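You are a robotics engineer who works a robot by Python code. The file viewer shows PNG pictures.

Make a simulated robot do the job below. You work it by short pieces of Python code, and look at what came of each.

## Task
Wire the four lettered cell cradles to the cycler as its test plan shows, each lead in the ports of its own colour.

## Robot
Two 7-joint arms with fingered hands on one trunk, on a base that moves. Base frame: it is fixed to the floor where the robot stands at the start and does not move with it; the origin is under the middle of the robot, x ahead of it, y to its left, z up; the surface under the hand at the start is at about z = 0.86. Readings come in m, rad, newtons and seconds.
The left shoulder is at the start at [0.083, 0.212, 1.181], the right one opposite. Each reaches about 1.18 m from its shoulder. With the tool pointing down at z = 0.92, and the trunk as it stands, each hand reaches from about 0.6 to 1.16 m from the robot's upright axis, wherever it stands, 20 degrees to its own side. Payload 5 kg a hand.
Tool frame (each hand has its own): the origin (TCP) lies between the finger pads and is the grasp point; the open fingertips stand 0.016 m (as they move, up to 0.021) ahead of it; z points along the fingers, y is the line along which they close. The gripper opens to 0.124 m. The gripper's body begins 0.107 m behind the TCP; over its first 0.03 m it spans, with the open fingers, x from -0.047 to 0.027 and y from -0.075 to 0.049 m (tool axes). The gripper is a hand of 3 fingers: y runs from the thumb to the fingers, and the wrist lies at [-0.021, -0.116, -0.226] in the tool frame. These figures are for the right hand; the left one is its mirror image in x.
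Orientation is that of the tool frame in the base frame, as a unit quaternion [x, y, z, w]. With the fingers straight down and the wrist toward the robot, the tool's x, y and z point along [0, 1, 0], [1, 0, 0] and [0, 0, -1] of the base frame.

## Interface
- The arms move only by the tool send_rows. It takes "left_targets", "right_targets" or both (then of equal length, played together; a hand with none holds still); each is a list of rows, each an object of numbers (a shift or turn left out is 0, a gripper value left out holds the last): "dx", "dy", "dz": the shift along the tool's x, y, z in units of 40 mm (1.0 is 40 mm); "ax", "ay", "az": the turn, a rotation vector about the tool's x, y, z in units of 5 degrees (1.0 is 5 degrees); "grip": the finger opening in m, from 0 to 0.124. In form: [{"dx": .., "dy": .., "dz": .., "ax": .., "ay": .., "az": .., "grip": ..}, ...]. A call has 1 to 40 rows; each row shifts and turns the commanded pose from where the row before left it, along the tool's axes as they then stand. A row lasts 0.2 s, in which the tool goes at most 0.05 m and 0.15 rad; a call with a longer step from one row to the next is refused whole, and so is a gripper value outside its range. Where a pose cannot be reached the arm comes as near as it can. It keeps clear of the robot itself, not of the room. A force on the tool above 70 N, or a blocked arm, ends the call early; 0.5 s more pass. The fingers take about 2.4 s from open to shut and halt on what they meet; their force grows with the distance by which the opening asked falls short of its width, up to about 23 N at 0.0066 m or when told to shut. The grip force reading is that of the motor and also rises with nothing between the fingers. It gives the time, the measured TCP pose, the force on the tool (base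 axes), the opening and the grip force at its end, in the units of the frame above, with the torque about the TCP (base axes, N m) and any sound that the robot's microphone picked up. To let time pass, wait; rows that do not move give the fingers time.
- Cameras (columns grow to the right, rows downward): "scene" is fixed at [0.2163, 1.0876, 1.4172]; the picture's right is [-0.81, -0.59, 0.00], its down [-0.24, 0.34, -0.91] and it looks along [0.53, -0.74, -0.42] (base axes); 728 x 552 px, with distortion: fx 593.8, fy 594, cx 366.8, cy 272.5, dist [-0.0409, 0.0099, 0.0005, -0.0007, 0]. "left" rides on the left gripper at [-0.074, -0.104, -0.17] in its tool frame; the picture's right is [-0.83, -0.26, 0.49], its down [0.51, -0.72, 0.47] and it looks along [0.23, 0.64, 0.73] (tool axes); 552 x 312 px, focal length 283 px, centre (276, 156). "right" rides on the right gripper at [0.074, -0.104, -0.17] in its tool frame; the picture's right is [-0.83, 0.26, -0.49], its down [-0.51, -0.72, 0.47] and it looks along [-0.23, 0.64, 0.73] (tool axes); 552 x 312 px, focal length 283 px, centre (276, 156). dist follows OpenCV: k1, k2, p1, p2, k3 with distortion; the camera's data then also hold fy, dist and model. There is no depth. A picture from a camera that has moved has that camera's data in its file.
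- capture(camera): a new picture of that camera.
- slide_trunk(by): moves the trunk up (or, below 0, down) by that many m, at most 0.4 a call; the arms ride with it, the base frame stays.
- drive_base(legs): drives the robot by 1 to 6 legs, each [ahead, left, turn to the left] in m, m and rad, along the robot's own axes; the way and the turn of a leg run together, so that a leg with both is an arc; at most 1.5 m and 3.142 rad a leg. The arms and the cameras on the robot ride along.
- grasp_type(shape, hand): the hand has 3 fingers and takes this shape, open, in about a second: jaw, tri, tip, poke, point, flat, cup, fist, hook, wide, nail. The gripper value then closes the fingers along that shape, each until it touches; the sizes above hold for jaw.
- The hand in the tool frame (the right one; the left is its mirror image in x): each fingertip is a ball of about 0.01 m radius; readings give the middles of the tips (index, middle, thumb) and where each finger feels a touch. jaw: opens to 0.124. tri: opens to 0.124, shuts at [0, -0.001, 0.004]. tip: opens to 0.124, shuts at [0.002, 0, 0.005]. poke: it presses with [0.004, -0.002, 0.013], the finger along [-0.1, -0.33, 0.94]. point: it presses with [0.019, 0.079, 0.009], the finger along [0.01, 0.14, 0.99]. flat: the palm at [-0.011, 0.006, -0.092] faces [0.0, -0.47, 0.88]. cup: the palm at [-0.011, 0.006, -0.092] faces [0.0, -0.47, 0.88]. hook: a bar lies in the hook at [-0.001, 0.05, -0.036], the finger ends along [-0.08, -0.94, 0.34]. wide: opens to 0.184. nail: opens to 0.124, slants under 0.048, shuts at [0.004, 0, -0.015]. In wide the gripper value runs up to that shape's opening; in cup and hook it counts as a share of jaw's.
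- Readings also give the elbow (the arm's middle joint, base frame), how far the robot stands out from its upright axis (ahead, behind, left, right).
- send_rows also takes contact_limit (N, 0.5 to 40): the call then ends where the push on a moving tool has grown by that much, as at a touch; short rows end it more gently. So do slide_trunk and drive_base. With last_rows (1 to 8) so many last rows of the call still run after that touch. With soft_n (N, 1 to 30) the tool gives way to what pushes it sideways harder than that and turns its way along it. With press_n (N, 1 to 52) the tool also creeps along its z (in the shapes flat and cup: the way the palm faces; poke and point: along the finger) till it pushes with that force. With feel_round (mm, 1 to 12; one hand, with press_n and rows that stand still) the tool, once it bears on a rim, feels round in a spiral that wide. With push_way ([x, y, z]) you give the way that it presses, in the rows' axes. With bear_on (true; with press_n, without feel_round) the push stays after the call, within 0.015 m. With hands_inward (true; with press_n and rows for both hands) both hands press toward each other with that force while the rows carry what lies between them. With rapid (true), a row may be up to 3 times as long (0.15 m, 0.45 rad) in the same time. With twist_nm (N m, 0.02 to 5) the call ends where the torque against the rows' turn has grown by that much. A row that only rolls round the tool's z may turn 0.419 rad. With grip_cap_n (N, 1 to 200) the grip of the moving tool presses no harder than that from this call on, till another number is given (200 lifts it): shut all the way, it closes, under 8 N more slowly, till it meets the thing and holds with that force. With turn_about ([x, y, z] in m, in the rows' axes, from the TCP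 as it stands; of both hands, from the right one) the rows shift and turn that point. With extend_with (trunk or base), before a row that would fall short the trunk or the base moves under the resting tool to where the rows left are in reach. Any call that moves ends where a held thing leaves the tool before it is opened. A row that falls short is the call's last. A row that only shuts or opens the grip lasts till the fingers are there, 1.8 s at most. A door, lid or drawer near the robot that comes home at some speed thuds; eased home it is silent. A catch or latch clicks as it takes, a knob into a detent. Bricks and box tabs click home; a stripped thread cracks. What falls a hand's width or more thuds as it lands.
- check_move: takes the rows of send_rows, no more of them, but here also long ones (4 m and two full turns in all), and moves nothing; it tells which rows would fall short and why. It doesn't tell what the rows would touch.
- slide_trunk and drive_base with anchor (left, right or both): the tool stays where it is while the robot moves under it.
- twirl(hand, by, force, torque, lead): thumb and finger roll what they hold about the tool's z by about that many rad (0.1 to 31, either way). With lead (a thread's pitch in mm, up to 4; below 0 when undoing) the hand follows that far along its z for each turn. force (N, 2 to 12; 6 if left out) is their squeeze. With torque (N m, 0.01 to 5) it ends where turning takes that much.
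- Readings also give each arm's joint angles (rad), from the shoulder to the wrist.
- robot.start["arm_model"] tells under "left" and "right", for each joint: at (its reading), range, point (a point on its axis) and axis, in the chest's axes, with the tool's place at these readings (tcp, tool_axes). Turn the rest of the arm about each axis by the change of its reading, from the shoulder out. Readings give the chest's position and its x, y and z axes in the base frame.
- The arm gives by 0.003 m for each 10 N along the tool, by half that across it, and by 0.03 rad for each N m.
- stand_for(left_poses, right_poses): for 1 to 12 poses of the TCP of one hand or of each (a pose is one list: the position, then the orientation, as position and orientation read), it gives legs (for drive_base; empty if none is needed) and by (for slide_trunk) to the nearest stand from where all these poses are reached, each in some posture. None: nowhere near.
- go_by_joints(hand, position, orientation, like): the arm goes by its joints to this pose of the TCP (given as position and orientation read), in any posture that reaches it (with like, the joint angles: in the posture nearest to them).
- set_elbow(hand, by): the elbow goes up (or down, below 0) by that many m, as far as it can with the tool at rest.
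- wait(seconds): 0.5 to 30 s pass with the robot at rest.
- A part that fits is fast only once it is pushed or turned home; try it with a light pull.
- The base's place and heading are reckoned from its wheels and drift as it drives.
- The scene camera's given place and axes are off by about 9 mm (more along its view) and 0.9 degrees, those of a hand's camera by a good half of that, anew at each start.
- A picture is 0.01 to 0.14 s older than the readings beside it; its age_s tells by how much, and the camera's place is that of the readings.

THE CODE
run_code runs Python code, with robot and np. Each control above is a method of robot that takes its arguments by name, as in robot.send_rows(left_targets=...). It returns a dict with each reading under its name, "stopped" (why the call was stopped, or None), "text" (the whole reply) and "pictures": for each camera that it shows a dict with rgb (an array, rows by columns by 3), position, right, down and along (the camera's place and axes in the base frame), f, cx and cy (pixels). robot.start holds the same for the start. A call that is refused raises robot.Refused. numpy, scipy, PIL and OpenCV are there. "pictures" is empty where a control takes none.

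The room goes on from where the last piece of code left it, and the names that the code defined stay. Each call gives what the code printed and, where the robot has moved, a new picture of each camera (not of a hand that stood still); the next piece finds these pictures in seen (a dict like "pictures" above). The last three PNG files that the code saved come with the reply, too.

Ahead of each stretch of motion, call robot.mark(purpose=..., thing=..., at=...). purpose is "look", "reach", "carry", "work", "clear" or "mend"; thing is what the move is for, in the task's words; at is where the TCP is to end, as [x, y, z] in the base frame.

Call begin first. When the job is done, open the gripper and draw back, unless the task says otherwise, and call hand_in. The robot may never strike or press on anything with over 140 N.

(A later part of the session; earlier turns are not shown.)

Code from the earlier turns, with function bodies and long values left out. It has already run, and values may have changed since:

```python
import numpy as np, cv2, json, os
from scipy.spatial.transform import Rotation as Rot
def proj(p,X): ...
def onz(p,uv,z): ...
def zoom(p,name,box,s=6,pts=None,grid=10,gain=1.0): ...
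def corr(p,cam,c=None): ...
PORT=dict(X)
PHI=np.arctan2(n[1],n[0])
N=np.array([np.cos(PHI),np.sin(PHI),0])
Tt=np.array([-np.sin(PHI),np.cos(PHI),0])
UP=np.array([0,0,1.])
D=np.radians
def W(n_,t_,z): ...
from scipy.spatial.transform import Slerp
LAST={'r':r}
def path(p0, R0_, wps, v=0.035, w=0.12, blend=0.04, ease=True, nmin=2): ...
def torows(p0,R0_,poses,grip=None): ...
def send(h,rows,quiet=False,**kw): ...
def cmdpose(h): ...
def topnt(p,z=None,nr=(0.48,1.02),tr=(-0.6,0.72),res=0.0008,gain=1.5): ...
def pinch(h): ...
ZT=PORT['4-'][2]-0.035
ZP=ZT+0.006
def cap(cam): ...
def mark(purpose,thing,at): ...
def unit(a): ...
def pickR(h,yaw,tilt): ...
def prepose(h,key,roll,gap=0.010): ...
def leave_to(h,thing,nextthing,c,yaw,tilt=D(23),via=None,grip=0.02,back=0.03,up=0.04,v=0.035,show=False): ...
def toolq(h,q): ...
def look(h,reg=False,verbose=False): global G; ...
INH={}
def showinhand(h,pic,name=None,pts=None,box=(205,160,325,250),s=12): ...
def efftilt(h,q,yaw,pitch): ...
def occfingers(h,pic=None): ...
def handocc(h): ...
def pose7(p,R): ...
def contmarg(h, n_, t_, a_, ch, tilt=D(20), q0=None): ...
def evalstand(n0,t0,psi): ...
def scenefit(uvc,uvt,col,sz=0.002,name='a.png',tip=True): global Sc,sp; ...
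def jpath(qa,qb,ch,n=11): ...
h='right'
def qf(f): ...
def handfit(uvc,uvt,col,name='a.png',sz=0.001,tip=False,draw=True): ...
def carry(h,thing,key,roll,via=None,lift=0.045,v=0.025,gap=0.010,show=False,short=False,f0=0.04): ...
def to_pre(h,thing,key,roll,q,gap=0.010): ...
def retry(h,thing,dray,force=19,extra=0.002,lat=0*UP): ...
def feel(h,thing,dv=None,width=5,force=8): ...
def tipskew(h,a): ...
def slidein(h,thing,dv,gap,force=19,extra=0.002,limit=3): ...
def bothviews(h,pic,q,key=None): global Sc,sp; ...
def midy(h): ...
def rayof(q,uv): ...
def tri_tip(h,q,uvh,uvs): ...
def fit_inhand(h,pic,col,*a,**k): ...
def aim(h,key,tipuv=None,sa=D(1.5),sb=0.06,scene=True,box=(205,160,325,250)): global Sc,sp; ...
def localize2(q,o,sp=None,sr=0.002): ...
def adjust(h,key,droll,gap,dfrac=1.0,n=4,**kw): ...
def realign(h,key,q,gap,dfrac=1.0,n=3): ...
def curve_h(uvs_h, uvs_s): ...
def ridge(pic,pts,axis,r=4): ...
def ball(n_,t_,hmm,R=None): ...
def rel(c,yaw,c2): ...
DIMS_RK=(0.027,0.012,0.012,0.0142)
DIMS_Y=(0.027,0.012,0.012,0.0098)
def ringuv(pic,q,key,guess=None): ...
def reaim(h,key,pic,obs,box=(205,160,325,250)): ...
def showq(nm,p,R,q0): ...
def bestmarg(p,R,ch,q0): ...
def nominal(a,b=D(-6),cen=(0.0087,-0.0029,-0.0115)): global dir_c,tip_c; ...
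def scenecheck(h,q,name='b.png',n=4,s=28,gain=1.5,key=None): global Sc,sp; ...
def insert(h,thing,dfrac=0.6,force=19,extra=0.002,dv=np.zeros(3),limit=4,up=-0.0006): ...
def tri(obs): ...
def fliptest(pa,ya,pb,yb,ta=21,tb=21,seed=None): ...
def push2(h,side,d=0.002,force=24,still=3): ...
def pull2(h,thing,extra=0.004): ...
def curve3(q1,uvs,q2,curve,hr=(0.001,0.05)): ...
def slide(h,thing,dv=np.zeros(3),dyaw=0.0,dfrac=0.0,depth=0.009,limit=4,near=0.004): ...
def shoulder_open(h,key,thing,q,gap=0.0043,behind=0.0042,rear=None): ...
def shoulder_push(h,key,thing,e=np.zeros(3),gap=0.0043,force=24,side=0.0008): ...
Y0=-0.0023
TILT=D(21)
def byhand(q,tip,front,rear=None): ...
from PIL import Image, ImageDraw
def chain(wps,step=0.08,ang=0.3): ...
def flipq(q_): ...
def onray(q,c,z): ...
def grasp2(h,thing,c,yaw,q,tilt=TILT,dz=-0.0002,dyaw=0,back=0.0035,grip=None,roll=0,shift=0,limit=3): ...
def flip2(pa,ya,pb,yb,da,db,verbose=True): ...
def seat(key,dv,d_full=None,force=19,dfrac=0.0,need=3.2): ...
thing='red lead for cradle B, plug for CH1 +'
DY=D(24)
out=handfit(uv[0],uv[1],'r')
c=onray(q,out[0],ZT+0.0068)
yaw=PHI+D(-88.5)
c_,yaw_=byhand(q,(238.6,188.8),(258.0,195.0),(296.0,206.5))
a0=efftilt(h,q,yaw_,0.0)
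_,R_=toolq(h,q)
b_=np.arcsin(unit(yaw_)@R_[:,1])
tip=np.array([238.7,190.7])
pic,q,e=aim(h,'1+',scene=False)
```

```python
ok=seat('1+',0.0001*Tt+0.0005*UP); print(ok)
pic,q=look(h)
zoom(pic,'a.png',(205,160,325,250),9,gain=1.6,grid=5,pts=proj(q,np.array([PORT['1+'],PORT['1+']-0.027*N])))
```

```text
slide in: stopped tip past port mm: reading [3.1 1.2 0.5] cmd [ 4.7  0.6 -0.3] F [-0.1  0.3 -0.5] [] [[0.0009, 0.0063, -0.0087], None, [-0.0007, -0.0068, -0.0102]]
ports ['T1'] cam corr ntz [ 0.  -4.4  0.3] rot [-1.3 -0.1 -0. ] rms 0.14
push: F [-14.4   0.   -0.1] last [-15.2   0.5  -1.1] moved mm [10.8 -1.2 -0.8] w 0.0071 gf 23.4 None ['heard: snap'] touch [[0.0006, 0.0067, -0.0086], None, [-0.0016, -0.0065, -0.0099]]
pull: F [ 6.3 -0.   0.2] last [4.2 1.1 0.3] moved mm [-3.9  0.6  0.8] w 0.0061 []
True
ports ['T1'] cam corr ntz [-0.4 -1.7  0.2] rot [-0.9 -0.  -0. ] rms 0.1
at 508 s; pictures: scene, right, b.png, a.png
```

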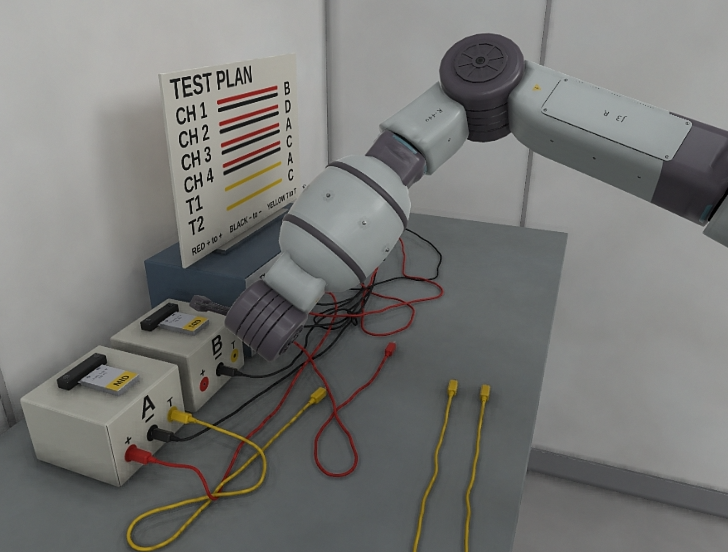

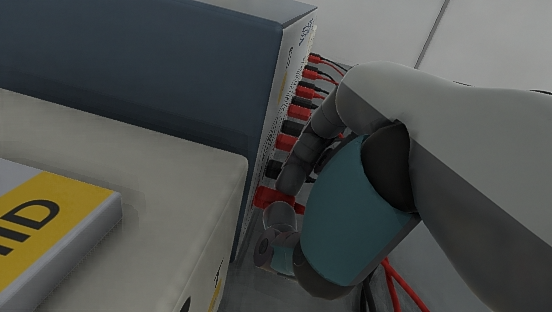

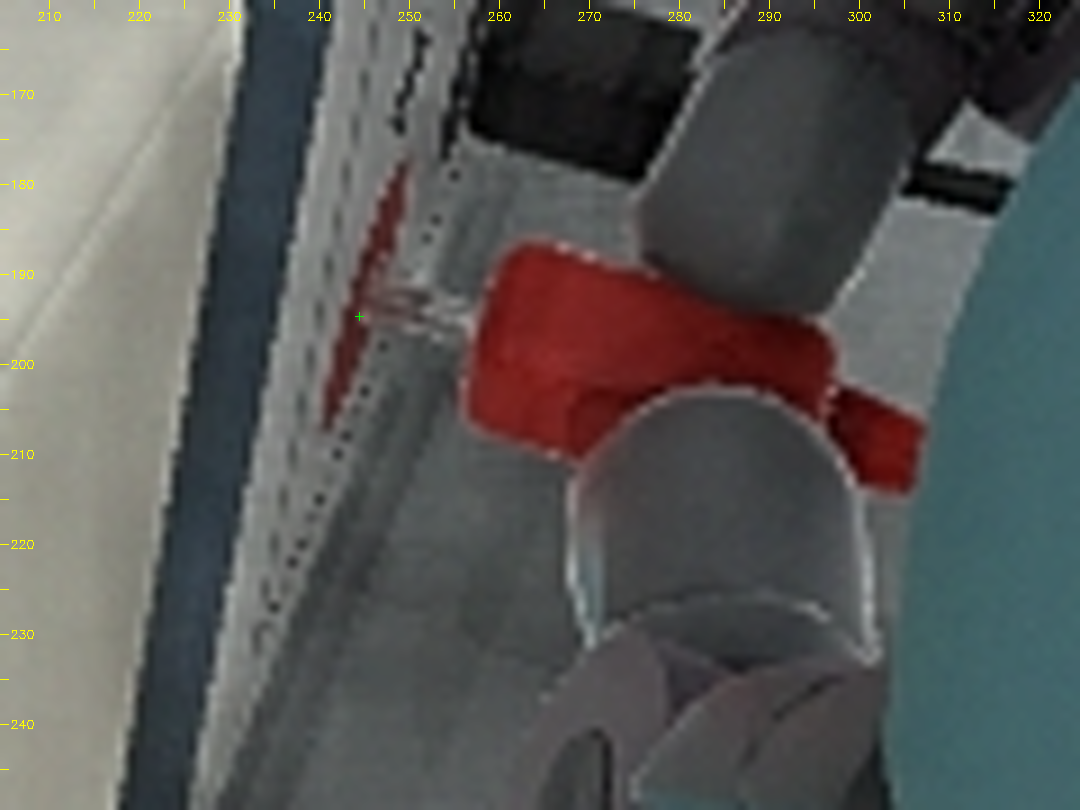

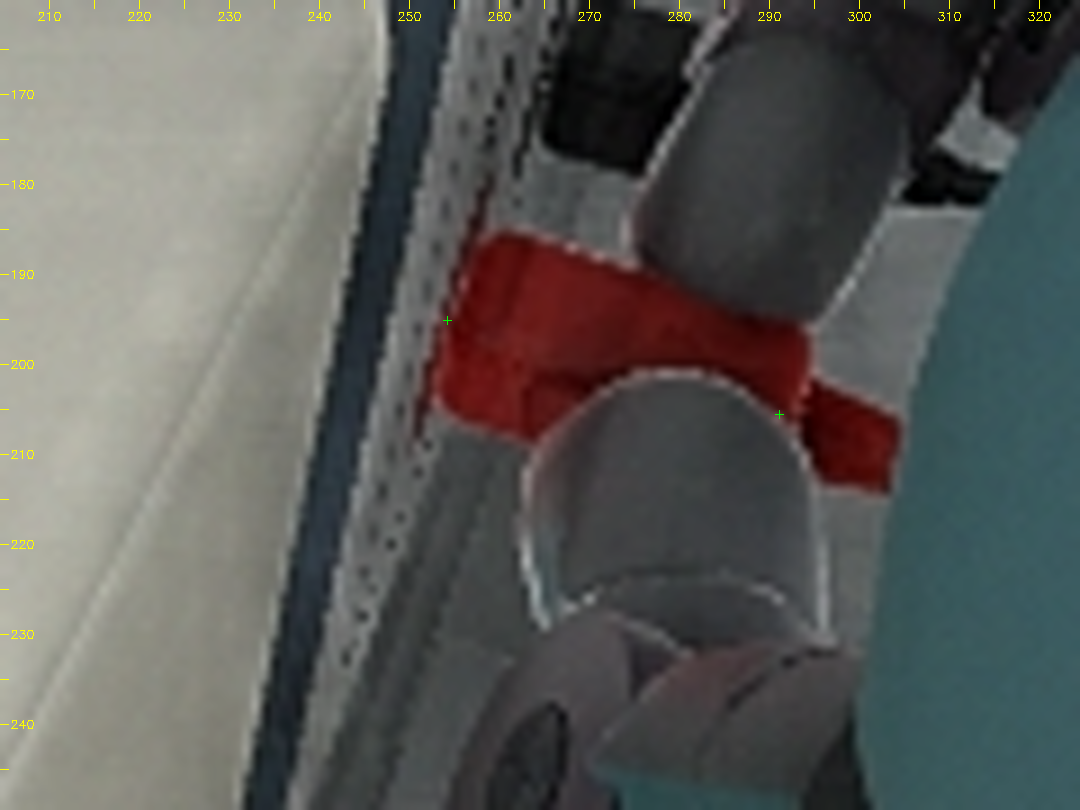

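```python
sp=cap('scene'); Sc=corr(sp,'scene')
zoom(sp,'a.png',(230,320,430,490),7,gain=1.7,grid=10)
Image.fromarray(topnt(sp,nr=(0.55,1.0),tr=(0.0,0.66),res=0.0005)).save('c.png')
DIMS=DIMS_Y; print(DIMS_Y,DIMS_RK)
y1=scenefit((318,396),(324,388),'y',name='b.png',tip=False)
```

```text
(0.027, 0.012, 0.012, 0.0098) (0.027, 0.012, 0.012, 0.0142)
plug ntz [0.8272 0.3181 0.8688] h mm 7.5 yaw/pitch/roll [-106.4    8.4   -5.5] tip h 11.6 cost 6.0
at 508 s; pictures: a.png, c.png, b.png
```

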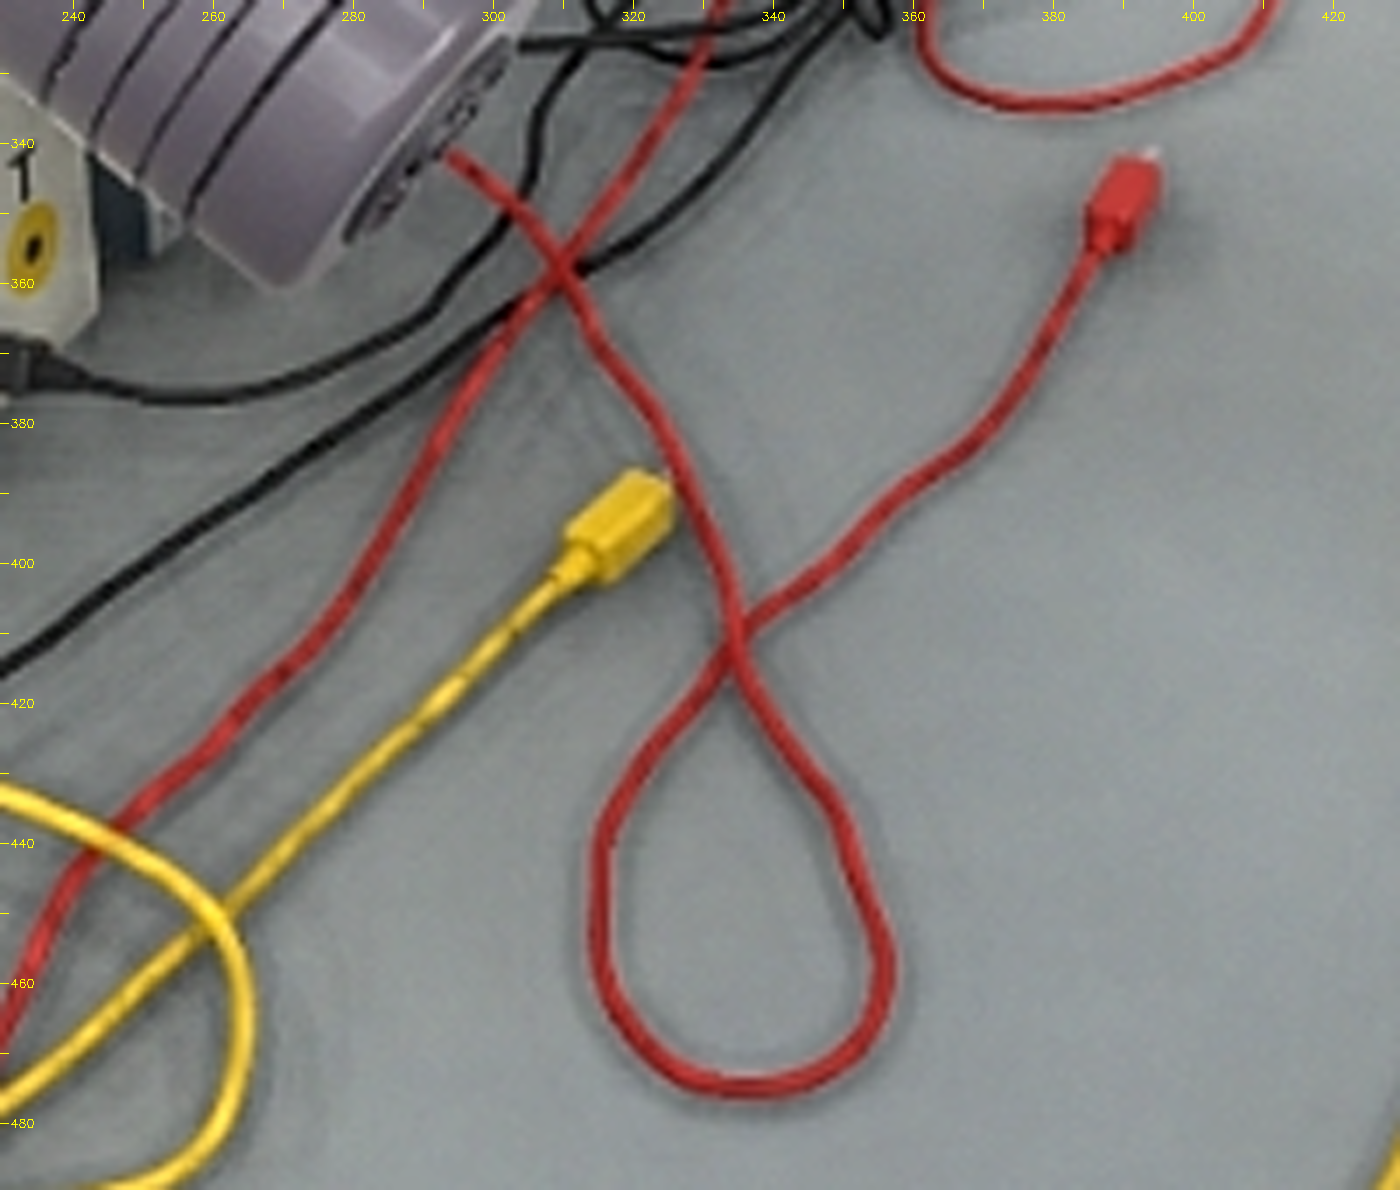

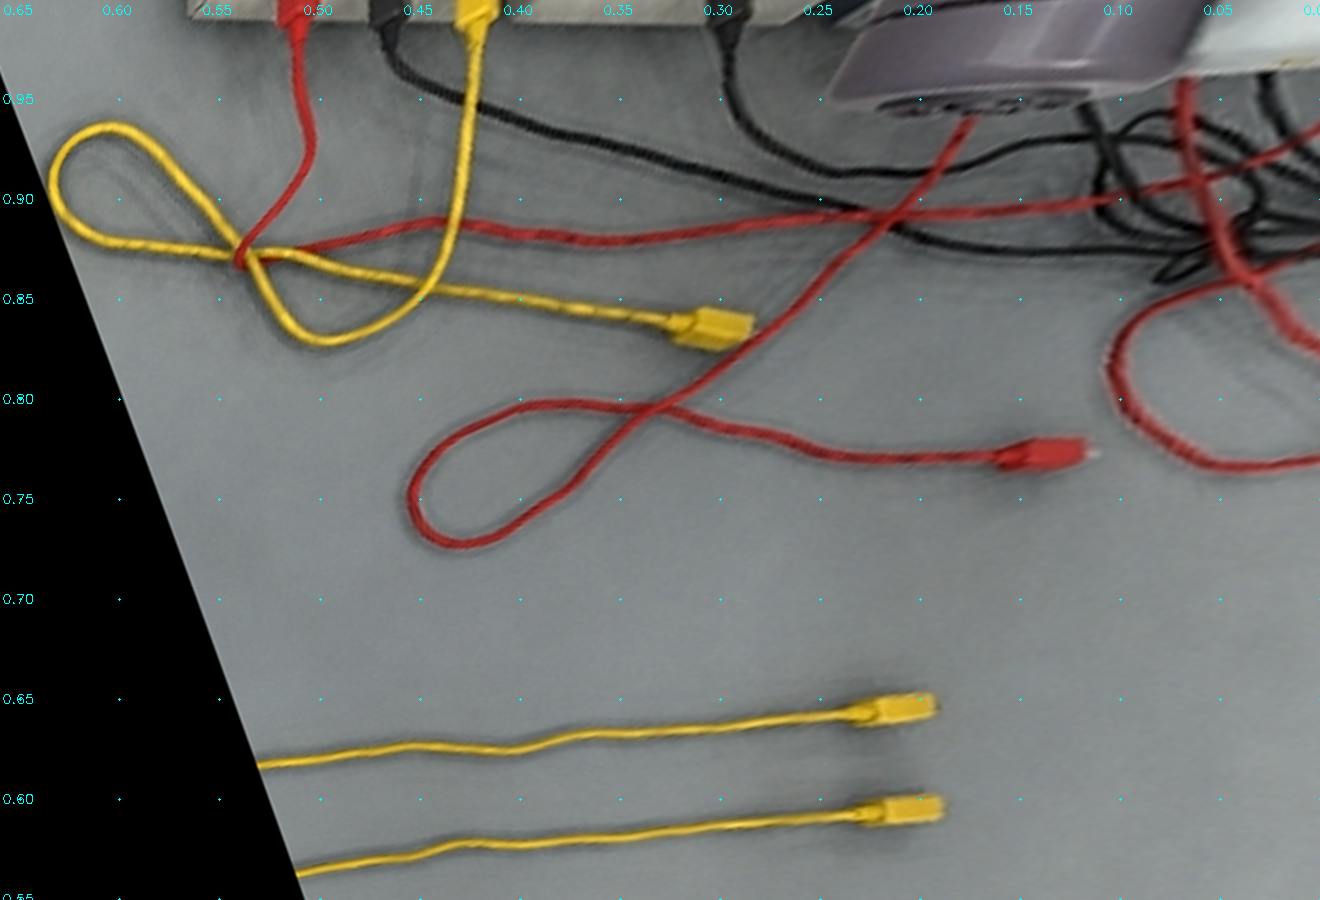

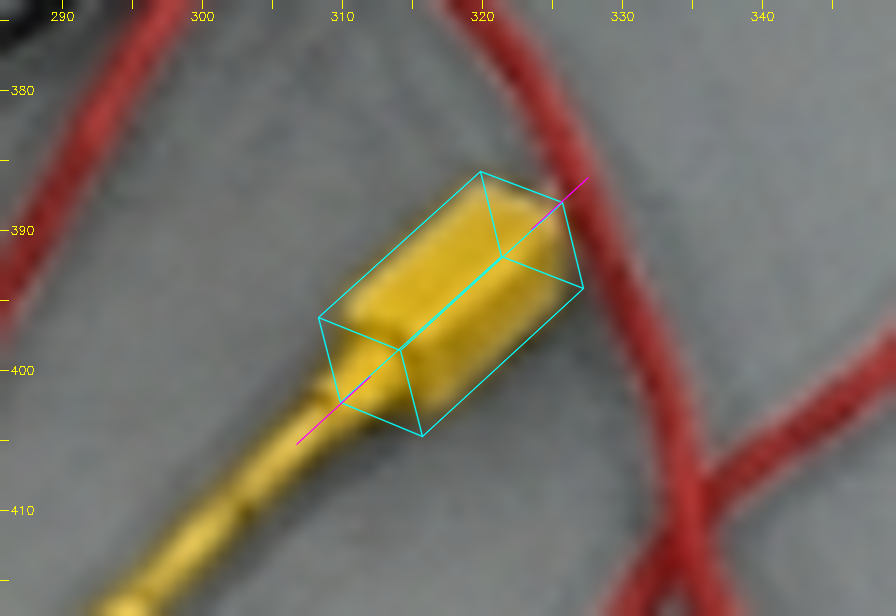

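```python
c=onray(Sc,y1[0],ZP); yaw=PHI+D(-103)
prev=thing; thing='yellow lead from cradle A, plug for T1'
p0,R0_=cmdpose(h); Rg=pickR(h,yaw,TILT); Rm=Slerp([0,1],Rot.from_matrix([R0_,Rg]))
r=leave_to(h,prev,thing,c,yaw,tilt=TILT,via=[(W(0.865,0.29,0.94),Rm(0.4).as_matrix())],grip=0.02,back=0.025,up=0.038)
pic,q=look(h)
uv=proj(q,np.array([c,c+0.0235*unit(yaw)])); print(uv.round(1))
out=handfit(uv[0],uv[1],'y')
```

```text
t 513.2 stop: None | ntz [0.8314 0.3409 0.8923] F ntz [-0.6 -0.2 -0.3] M [0.0, 0.01, 0.0] w 0.0209 gf 0.1
   q [2.292, 0.262, -2.084, 1.262, -0.785, 1.768, 1.236] elbow [0.66 0.12 1.25] tips [[0.005, 0.0208, -0.0141], [-0.0126, -0.005, -0.0568], [0.0024, -0.021, -0.0165]]
   > right joints allow a turn about the tool's z of: [1.745, -4.363]
ports [] cam corr ntz [0. 0. 0.] rot [0. 0. 0.] rms None
[[244.4 222. ]
 [215.9 216.2]]
plug ntz [0.8298 0.3145 0.8724] h mm 11.1 yaw/pitch/roll [-101.5   -0.6    7.9] tip h 10.8 cost 14.6
at 513 s; pictures: scene, right, a.png
```

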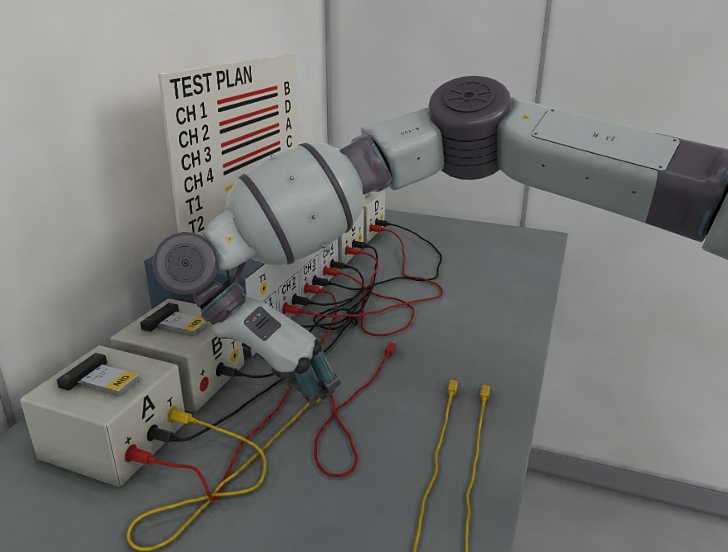

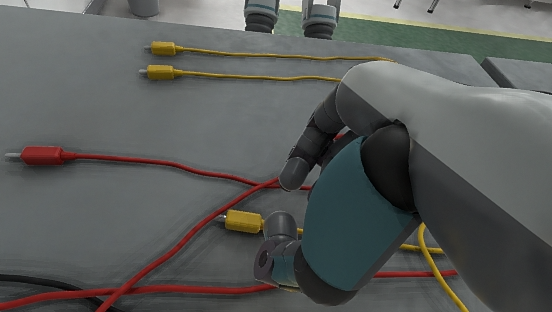

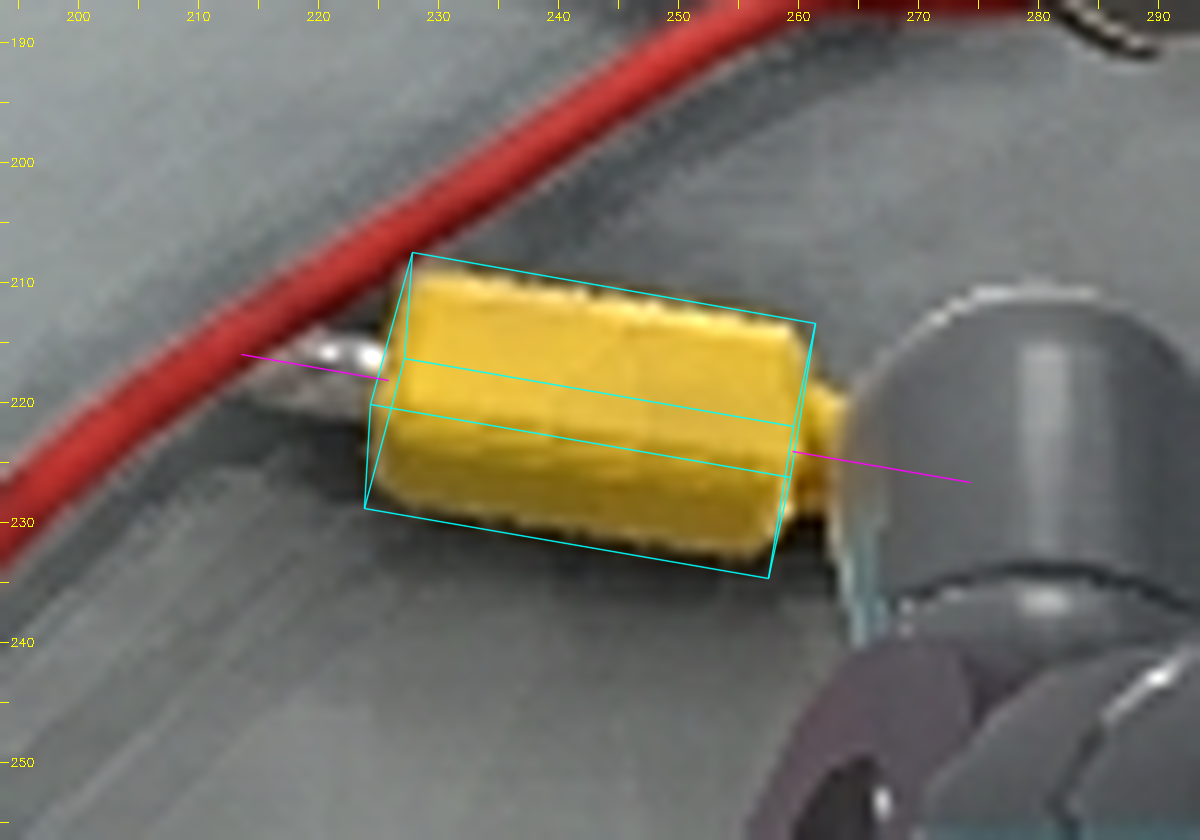

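```python
c=onray(q,out[0],ZT+0.0068); yaw=PHI+D(-102)
for uv,hh in [((200,224.5),0.012),((213,214.7),0.010),((230,202.7),0.009),((245,193),0.008),((256,186.5),0.007),((270,181.5),0.006)]:
    for dh in (0,0.006):
        print(uv,hh+dh,rel(c,yaw,np.array(onz(q,uv,ZT+hh+dh)).reshape(3)),end=' | ')
    print()
for uv in [(230,176),(255,184),(275,186),(310,188)]: print('other leg',rel(c,yaw,np.array(onz(q,uv,ZT+0.002)).reshape(3)))
for uv in [(200,289),(240,289),(270,286),(400,274)]: print('R1',[rel(c,yaw,np.array(onz(q,uv,ZT+hh)).reshape(3)) for hh in (0.002,0.015)])
zoom(pic,'a.png',(150,140,340,312),6,gain=1.6,grid=10)
print(pinch(h))
```

```text
(200, 224.5) 0.012 along 31 left 12 | (200, 224.5) 0.018000000000000002 along 30 left 14 | 
(213, 214.7) 0.01 along 24 left 1 | (213, 214.7) 0.016 along 23 left 4 | 
(230, 202.7) 0.009 along 14 left -13 | (230, 202.7) 0.015 along 13 left -10 | 
(245, 193) 0.008 along 3 left -26 | (245, 193) 0.014 along 3 left -22 | 
(256, 186.5) 0.007 along -5 left -35 | (256, 186.5) 0.013000000000000001 along -5 left -31 | 
(270, 181.5) 0.006 along -16 left -44 | (270, 181.5) 0.012 along -16 left -40 | 
other leg along 21 left -44
other leg along -3 left -41
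other leg along -22 left -43
other leg along -55 left -48
R1 ['along 19 left 54', 'along 17 left 57']
R1 ['along -8 left 49', 'along -8 left 52']
R1 ['along -29 left 44', 'along -28 left 47']
R1 ['along -132 left 17', 'along -124 left 23']
[ 0.005 -0.002 -0.012]
at 513 s; pictures: a.png
```

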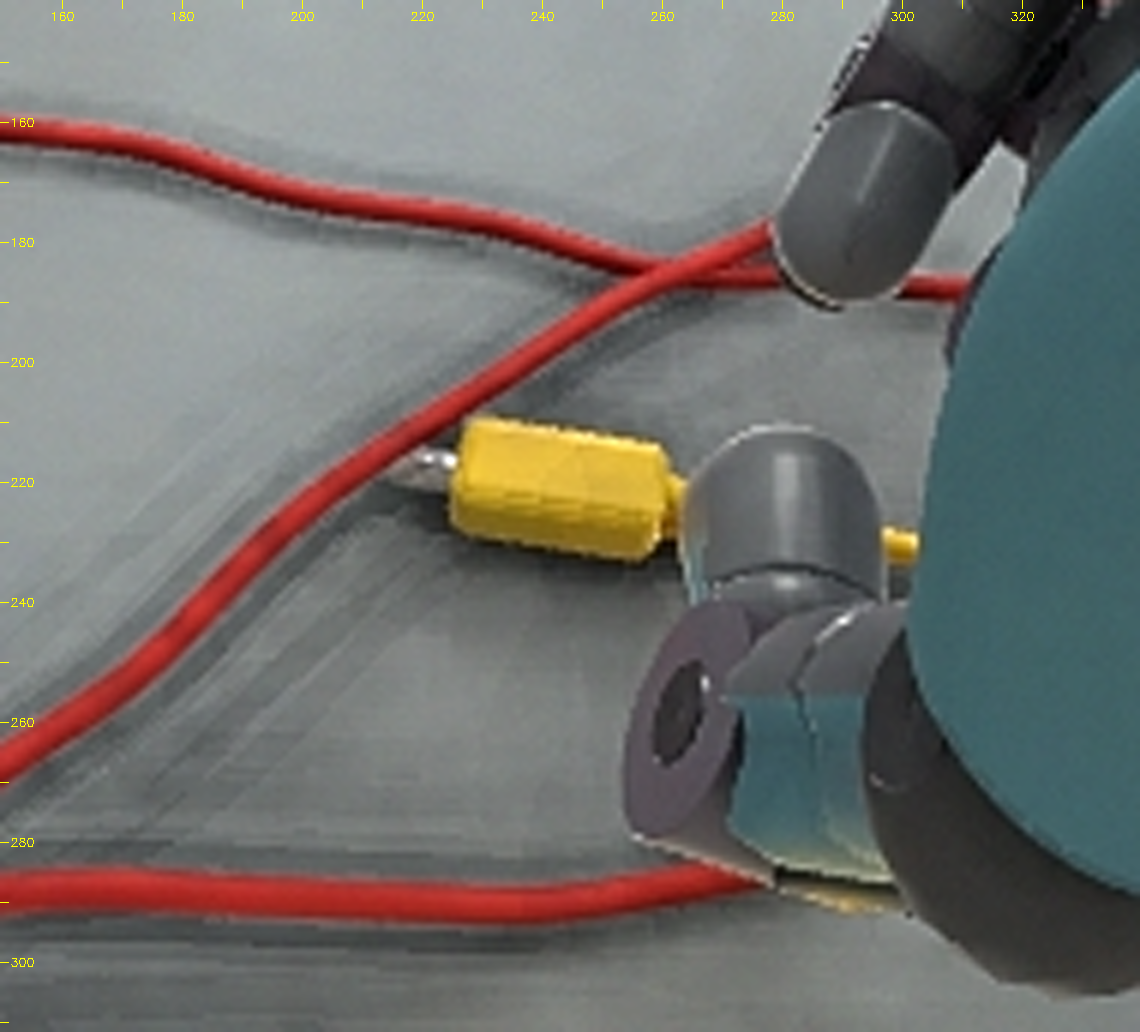

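```python
ok=grasp2(h,thing,c,yaw,q,dyaw=D(-7),shift=-0.0018,grip=0.017,back=0.0045)
pic,q=look(h)
zoom(pic,'a.png',(190,150,325,260),9,gain=1.6,grid=5)
zoom(LAST['pre'],'b.png',(190,150,325,260),7,gain=1.6,grid=5)
```

```text
descent: stopped err mm [-0.6  1.2  0.6] F [-0.7 -0.5  3.9] touch None elbow [0.66 0.09 1.23]
eased up
closed: w 0.0077 gf 15.0 F [-0.1  0.3 -0.5] touch [[0.0021, 0.0057, -0.0115], None, [0.0074, -0.0071, -0.0129]] tips [[0.0071, 0.0123, -0.014], [-0.0129, -0.0043, -0.0668], [0.0039, -0.0145, -0.0168]]
ports [] cam corr ntz [0. 0. 0.] rot [0. 0. 0.] rms None
at 518 s; pictures: scene, right, a.png, b.png
```

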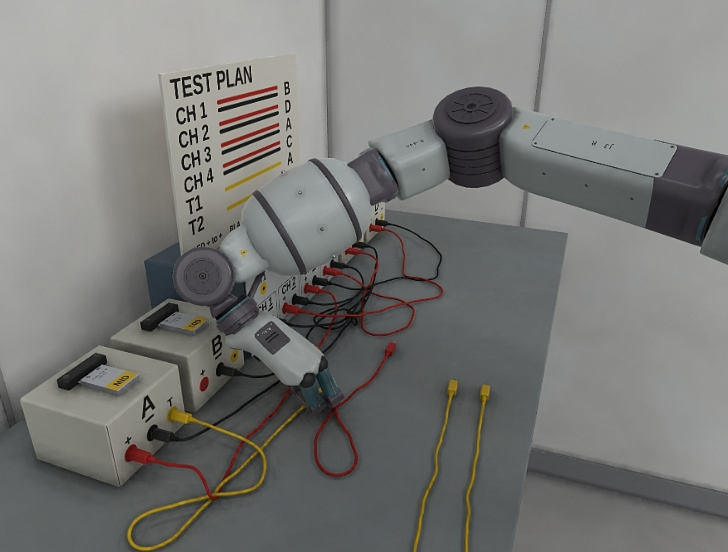

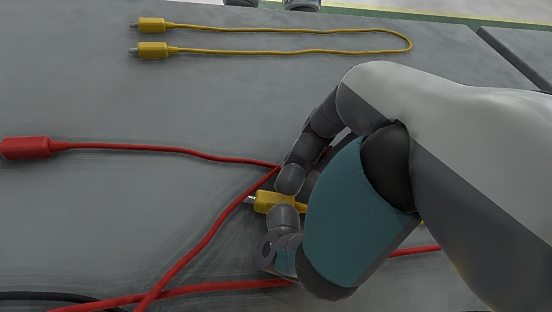

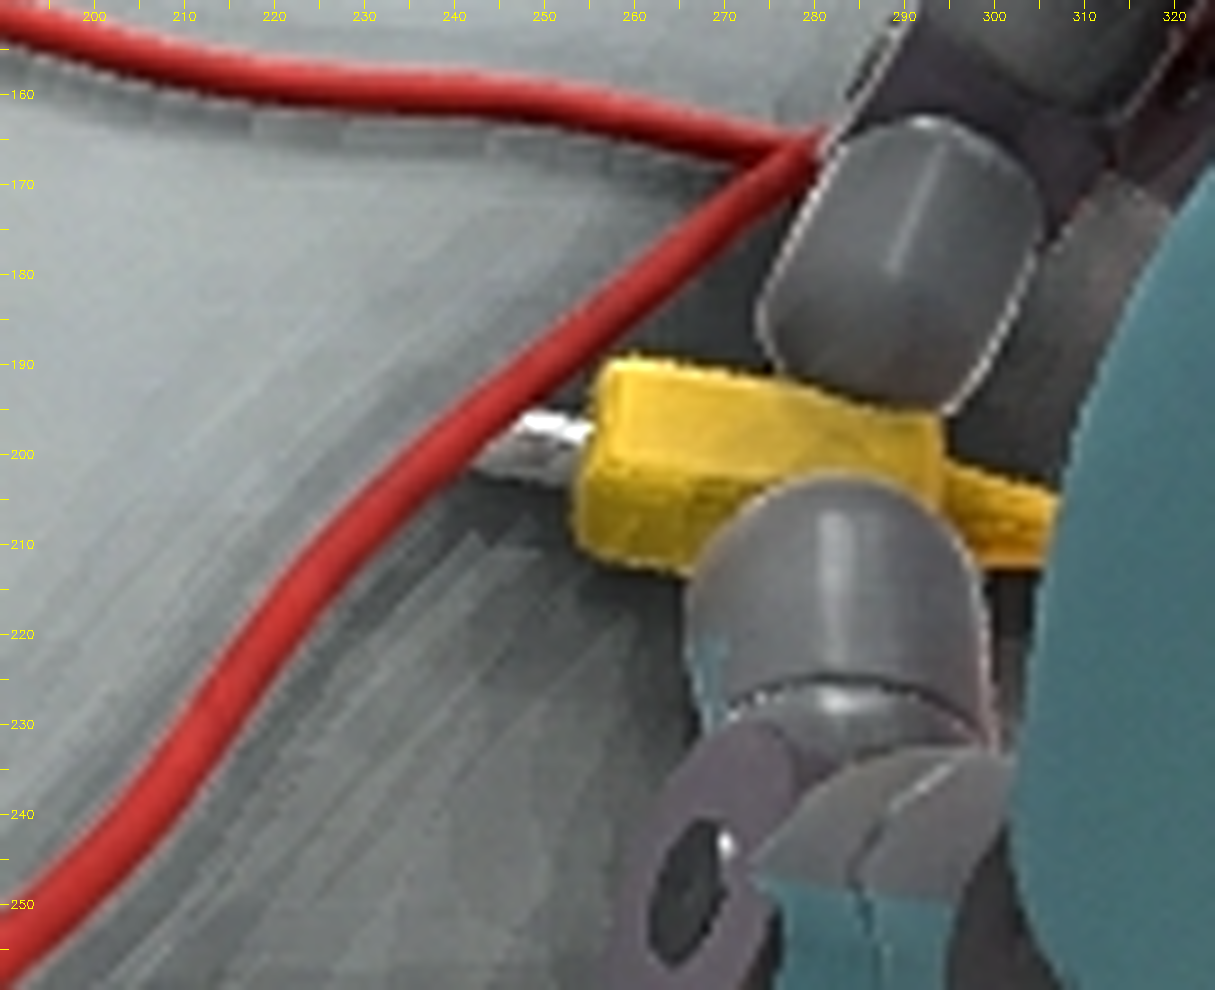

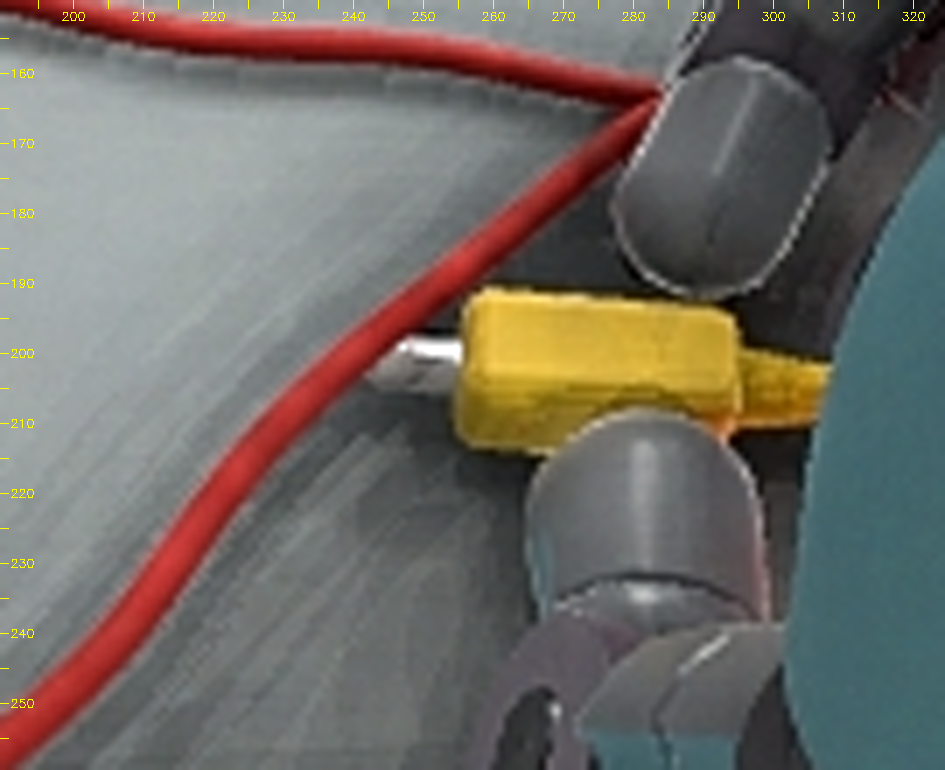

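```python
c_,yaw_=byhand(q,(241.0,197.6),(254.5,200.0),(293.0,205.8))
a0=efftilt(h,q,yaw_,0.0); _,R_=toolq(h,q); b_=np.arcsin(unit(yaw_)@R_[:,1]); print('tilt',np.degrees(a0),'skew',np.degrees(b_),'finger skew',np.degrees(tipskew(h,a0)))
fit_inhand(h,pic,'y',a0,sa=D(1.5),b0=b_,sb=0.06,start=np.array([0.011,Y0,-0.010,a0/50,b_/50,0]))
pre,Ri=prepose(h,'T1',D(-4),0.009); p0,R0_=cmdpose(h); Rm=Slerp([0,1],Rot.from_matrix([R0_,Ri])); pd=unit(yaw_)
ps=path(p0,R0_,[(p0-0.011*pd+0.005*UP,R0_)],v=0.006,ease=False)
pl=ps[-1][0]
ps+=path(pl,R0_,[(pl+0.05*UP-0.003*pd,Rm(0.08).as_matrix()),(W(0.85,0.26,0.965),Rm(0.6).as_matrix()),(pre-0.04*N+0.008*UP,Ri)],v=0.022,w=0.13,blend=0.025)
rows=torows(p0,R0_,ps); tx=robot.check_move(right_targets=rows)['text']; print(len(rows),tx); assert tx.startswith('every')
mark('carry',thing,pre+0.019*N)
r=send(h,rows,grip_cap_n=200)
pic,q=look(h)
fit_inhand(h,pic,'y',a0,sa=D(2),b0=b_,sb=0.06,start=INH[h]['x'])
showinhand(h,pic,'a.png',box=(205,160,325,250))
print('finger skew',np.degrees(tipskew(h,a0)).round(1))
scenecheck(h,q)
```

```text
centre [0.8276 0.3128 0.8673] heading -105.5 pin mm 9.6
tilt 20.36989028744252 skew -10.349513258198934 finger skew -8.435630076580637
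in hand: centre [10.7 -2.4 -9. ] tip [32.2 -6.6 -1. ] tilt/skew/roll [ 20.5 -10.4   7.9] tip px [240.8 196.7] cost 14.0
21 every row is in reach
right fingertips at the last pose, as now bent (base frame): [[0.811, 0.417, 0.981], [0.772, 0.434, 1.022], [0.805, 0.445, 0.981]]
t 522.2 stop: None | ntz [0.9    0.1994 0.9646] F ntz [-0.7 -0.5  0.5] M [0.03, 0.0, -0.02] w 0.0059 gf 23.3
   q [2.604, 0.471, -2.25, 1.817, -1.74, 1.679, -0.145] elbow [0.59 0.02 1.36] tips [[0.0071, 0.0123, -0.014], [-0.0126, -0.0023, -0.0707], [0.003, -0.0148, -0.0164]]
   > right_touch: [[0.003, 0.0068, -0.01], -, [0.0029, -0.0071, -0.0114]]
   > right joints allow a turn about the tool's z of: [3.491, -2.443]
ports ['T1', 'T2'] cam corr ntz [-1.1 -0.4 -0.2] rot [ 4.5 -0.3  0.5] rms 0.11
in hand: centre [ 9.8 -2.3 -7.4] tip [31.4 -6.2  0.5] tilt/skew/roll [20.  -9.6  4.7] tip px [241.2 197.5] cost 9.1
finger skew -9.8
px per mm: up [-0.02 -0.54] left [-0.27  0.25]
at 522 s; pictures: scene, right, a.png, b.png
```

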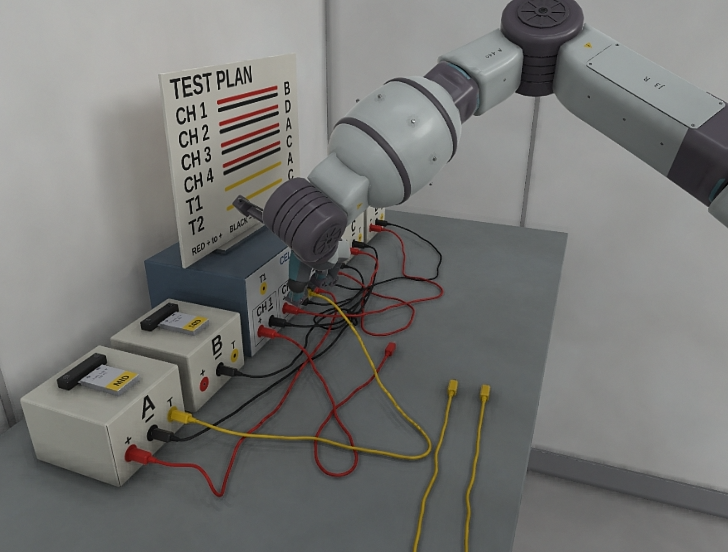

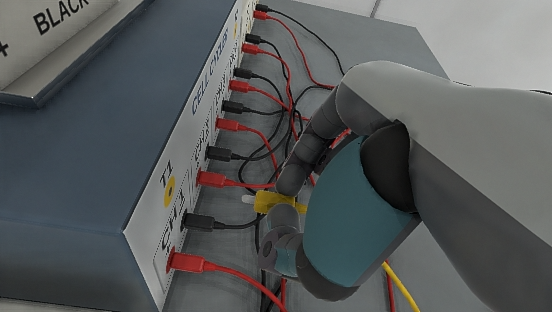

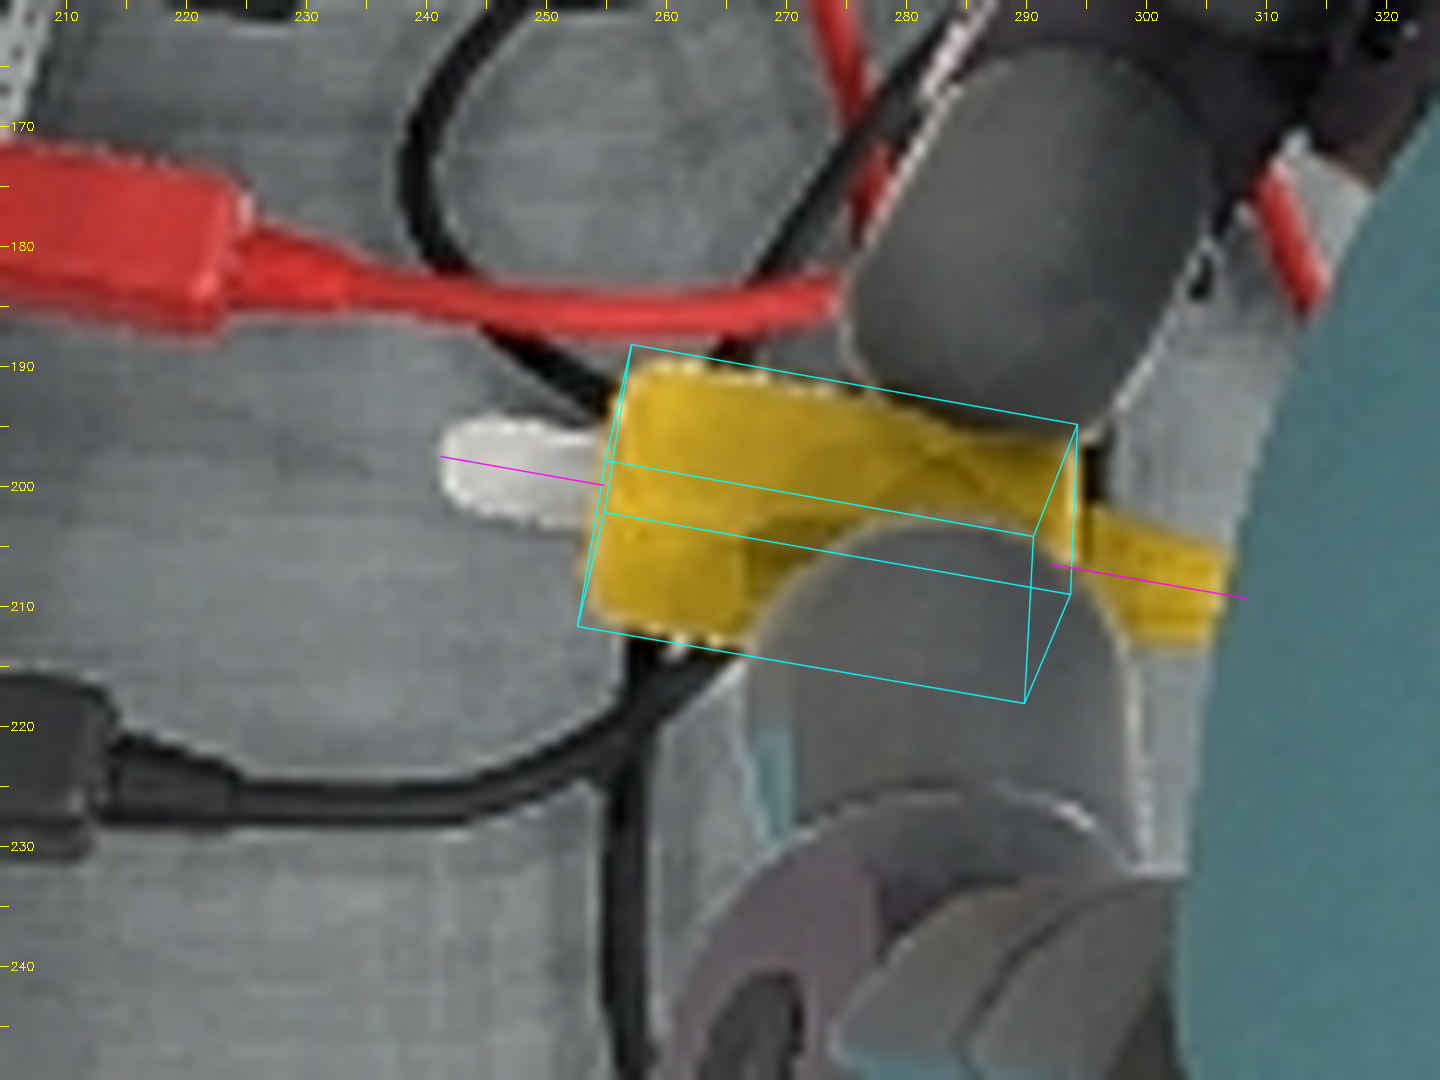

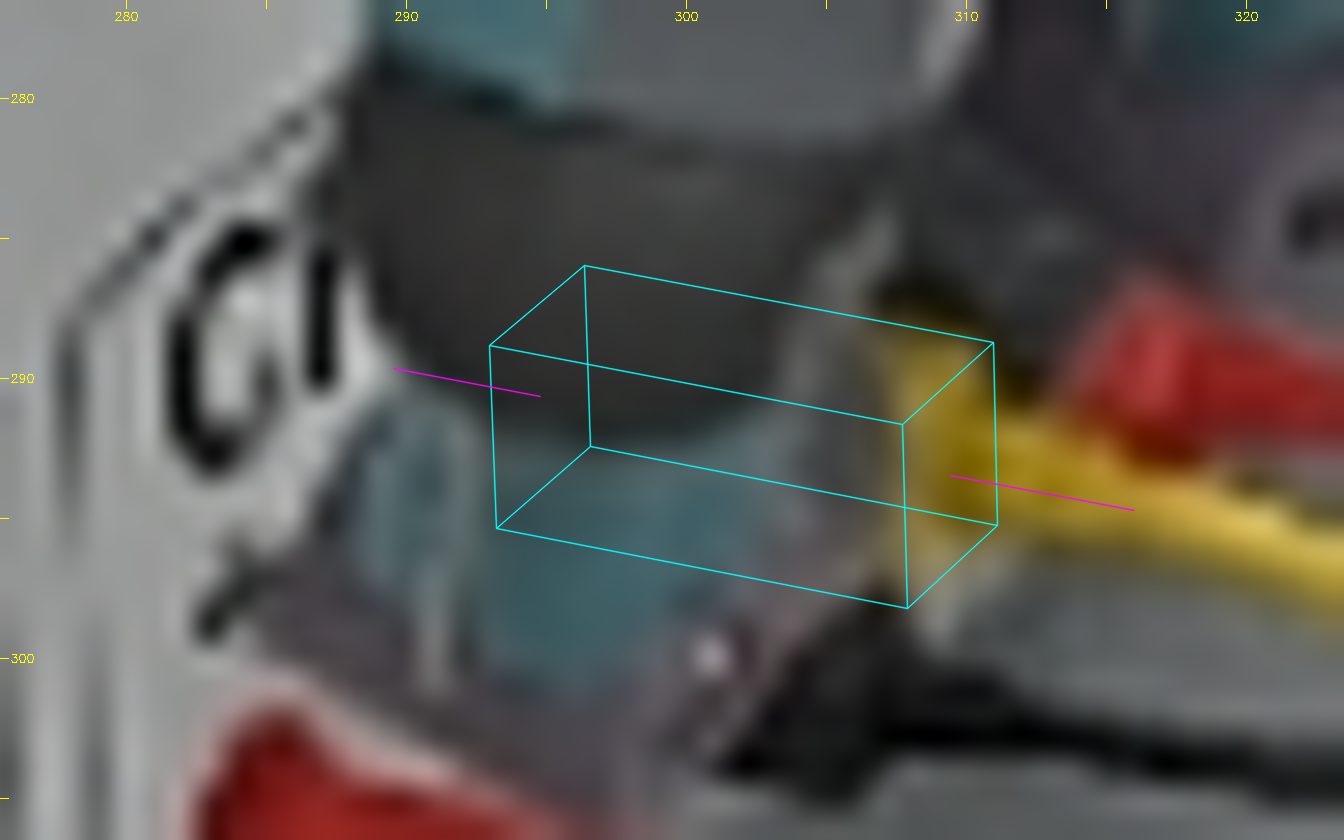

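```python
tip=np.array([241.1,197.8])
fit_inhand(h,pic,'y',a0,sa=D(1.5),b0=D(-9.8),sb=0.04,tipuv=tip,start=INH[h]['x'])
r=to_pre(h,thing,'T1',D(-4),q,gap=0.009)
pic,q,e=aim(h,'T1',tipuv=tip,scene=False)
scenecheck(h,q,key='T1')
```

```text
in hand: centre [ 9.8 -2.4 -7.3] tip [31.3 -6.3  0.6] tilt/skew/roll [20.2 -9.8  3.9] tip px [241.1 197.7] cost 8.8
t 523.5 stop: None | ntz [0.9427 0.1988 0.9599] F ntz [-0.6 -0.4 -0.4] M [0.01, -0.02, -0.01] w 0.0057 gf 23.3
   q [2.566, 0.435, -2.244, 1.7, -1.768, 1.651, -0.216] elbow [0.6  0.03 1.35] tips [[0.0071, 0.0123, -0.014], [-0.0126, -0.0023, -0.0707], [0.003, -0.0148, -0.0164]]
   > right_touch: [[0.0019, 0.006, -0.0102], -, [0.0032, -0.0069, -0.0114]]
   > right joints allow a turn about the tool's z of: [3.491, -2.269]
ports [] cam corr ntz [0. 0. 0.] rot [0. 0. 0.] rms None
in hand: centre [ 9.9 -2.3 -7.6] tip [31.4 -6.5  0.3] tilt/skew/roll [ 20.3 -10.3   4.3] tip px [241.1 197.7] cost 14.7
port-tip mm [ 7.   0.2 -1.3] dir [1.    0.012 0.004] finger skew -9.8
px per mm: up [-0.03 -0.53] left [-0.28  0.25]
at 524 s; pictures: scene, right, a.png, b.png
```

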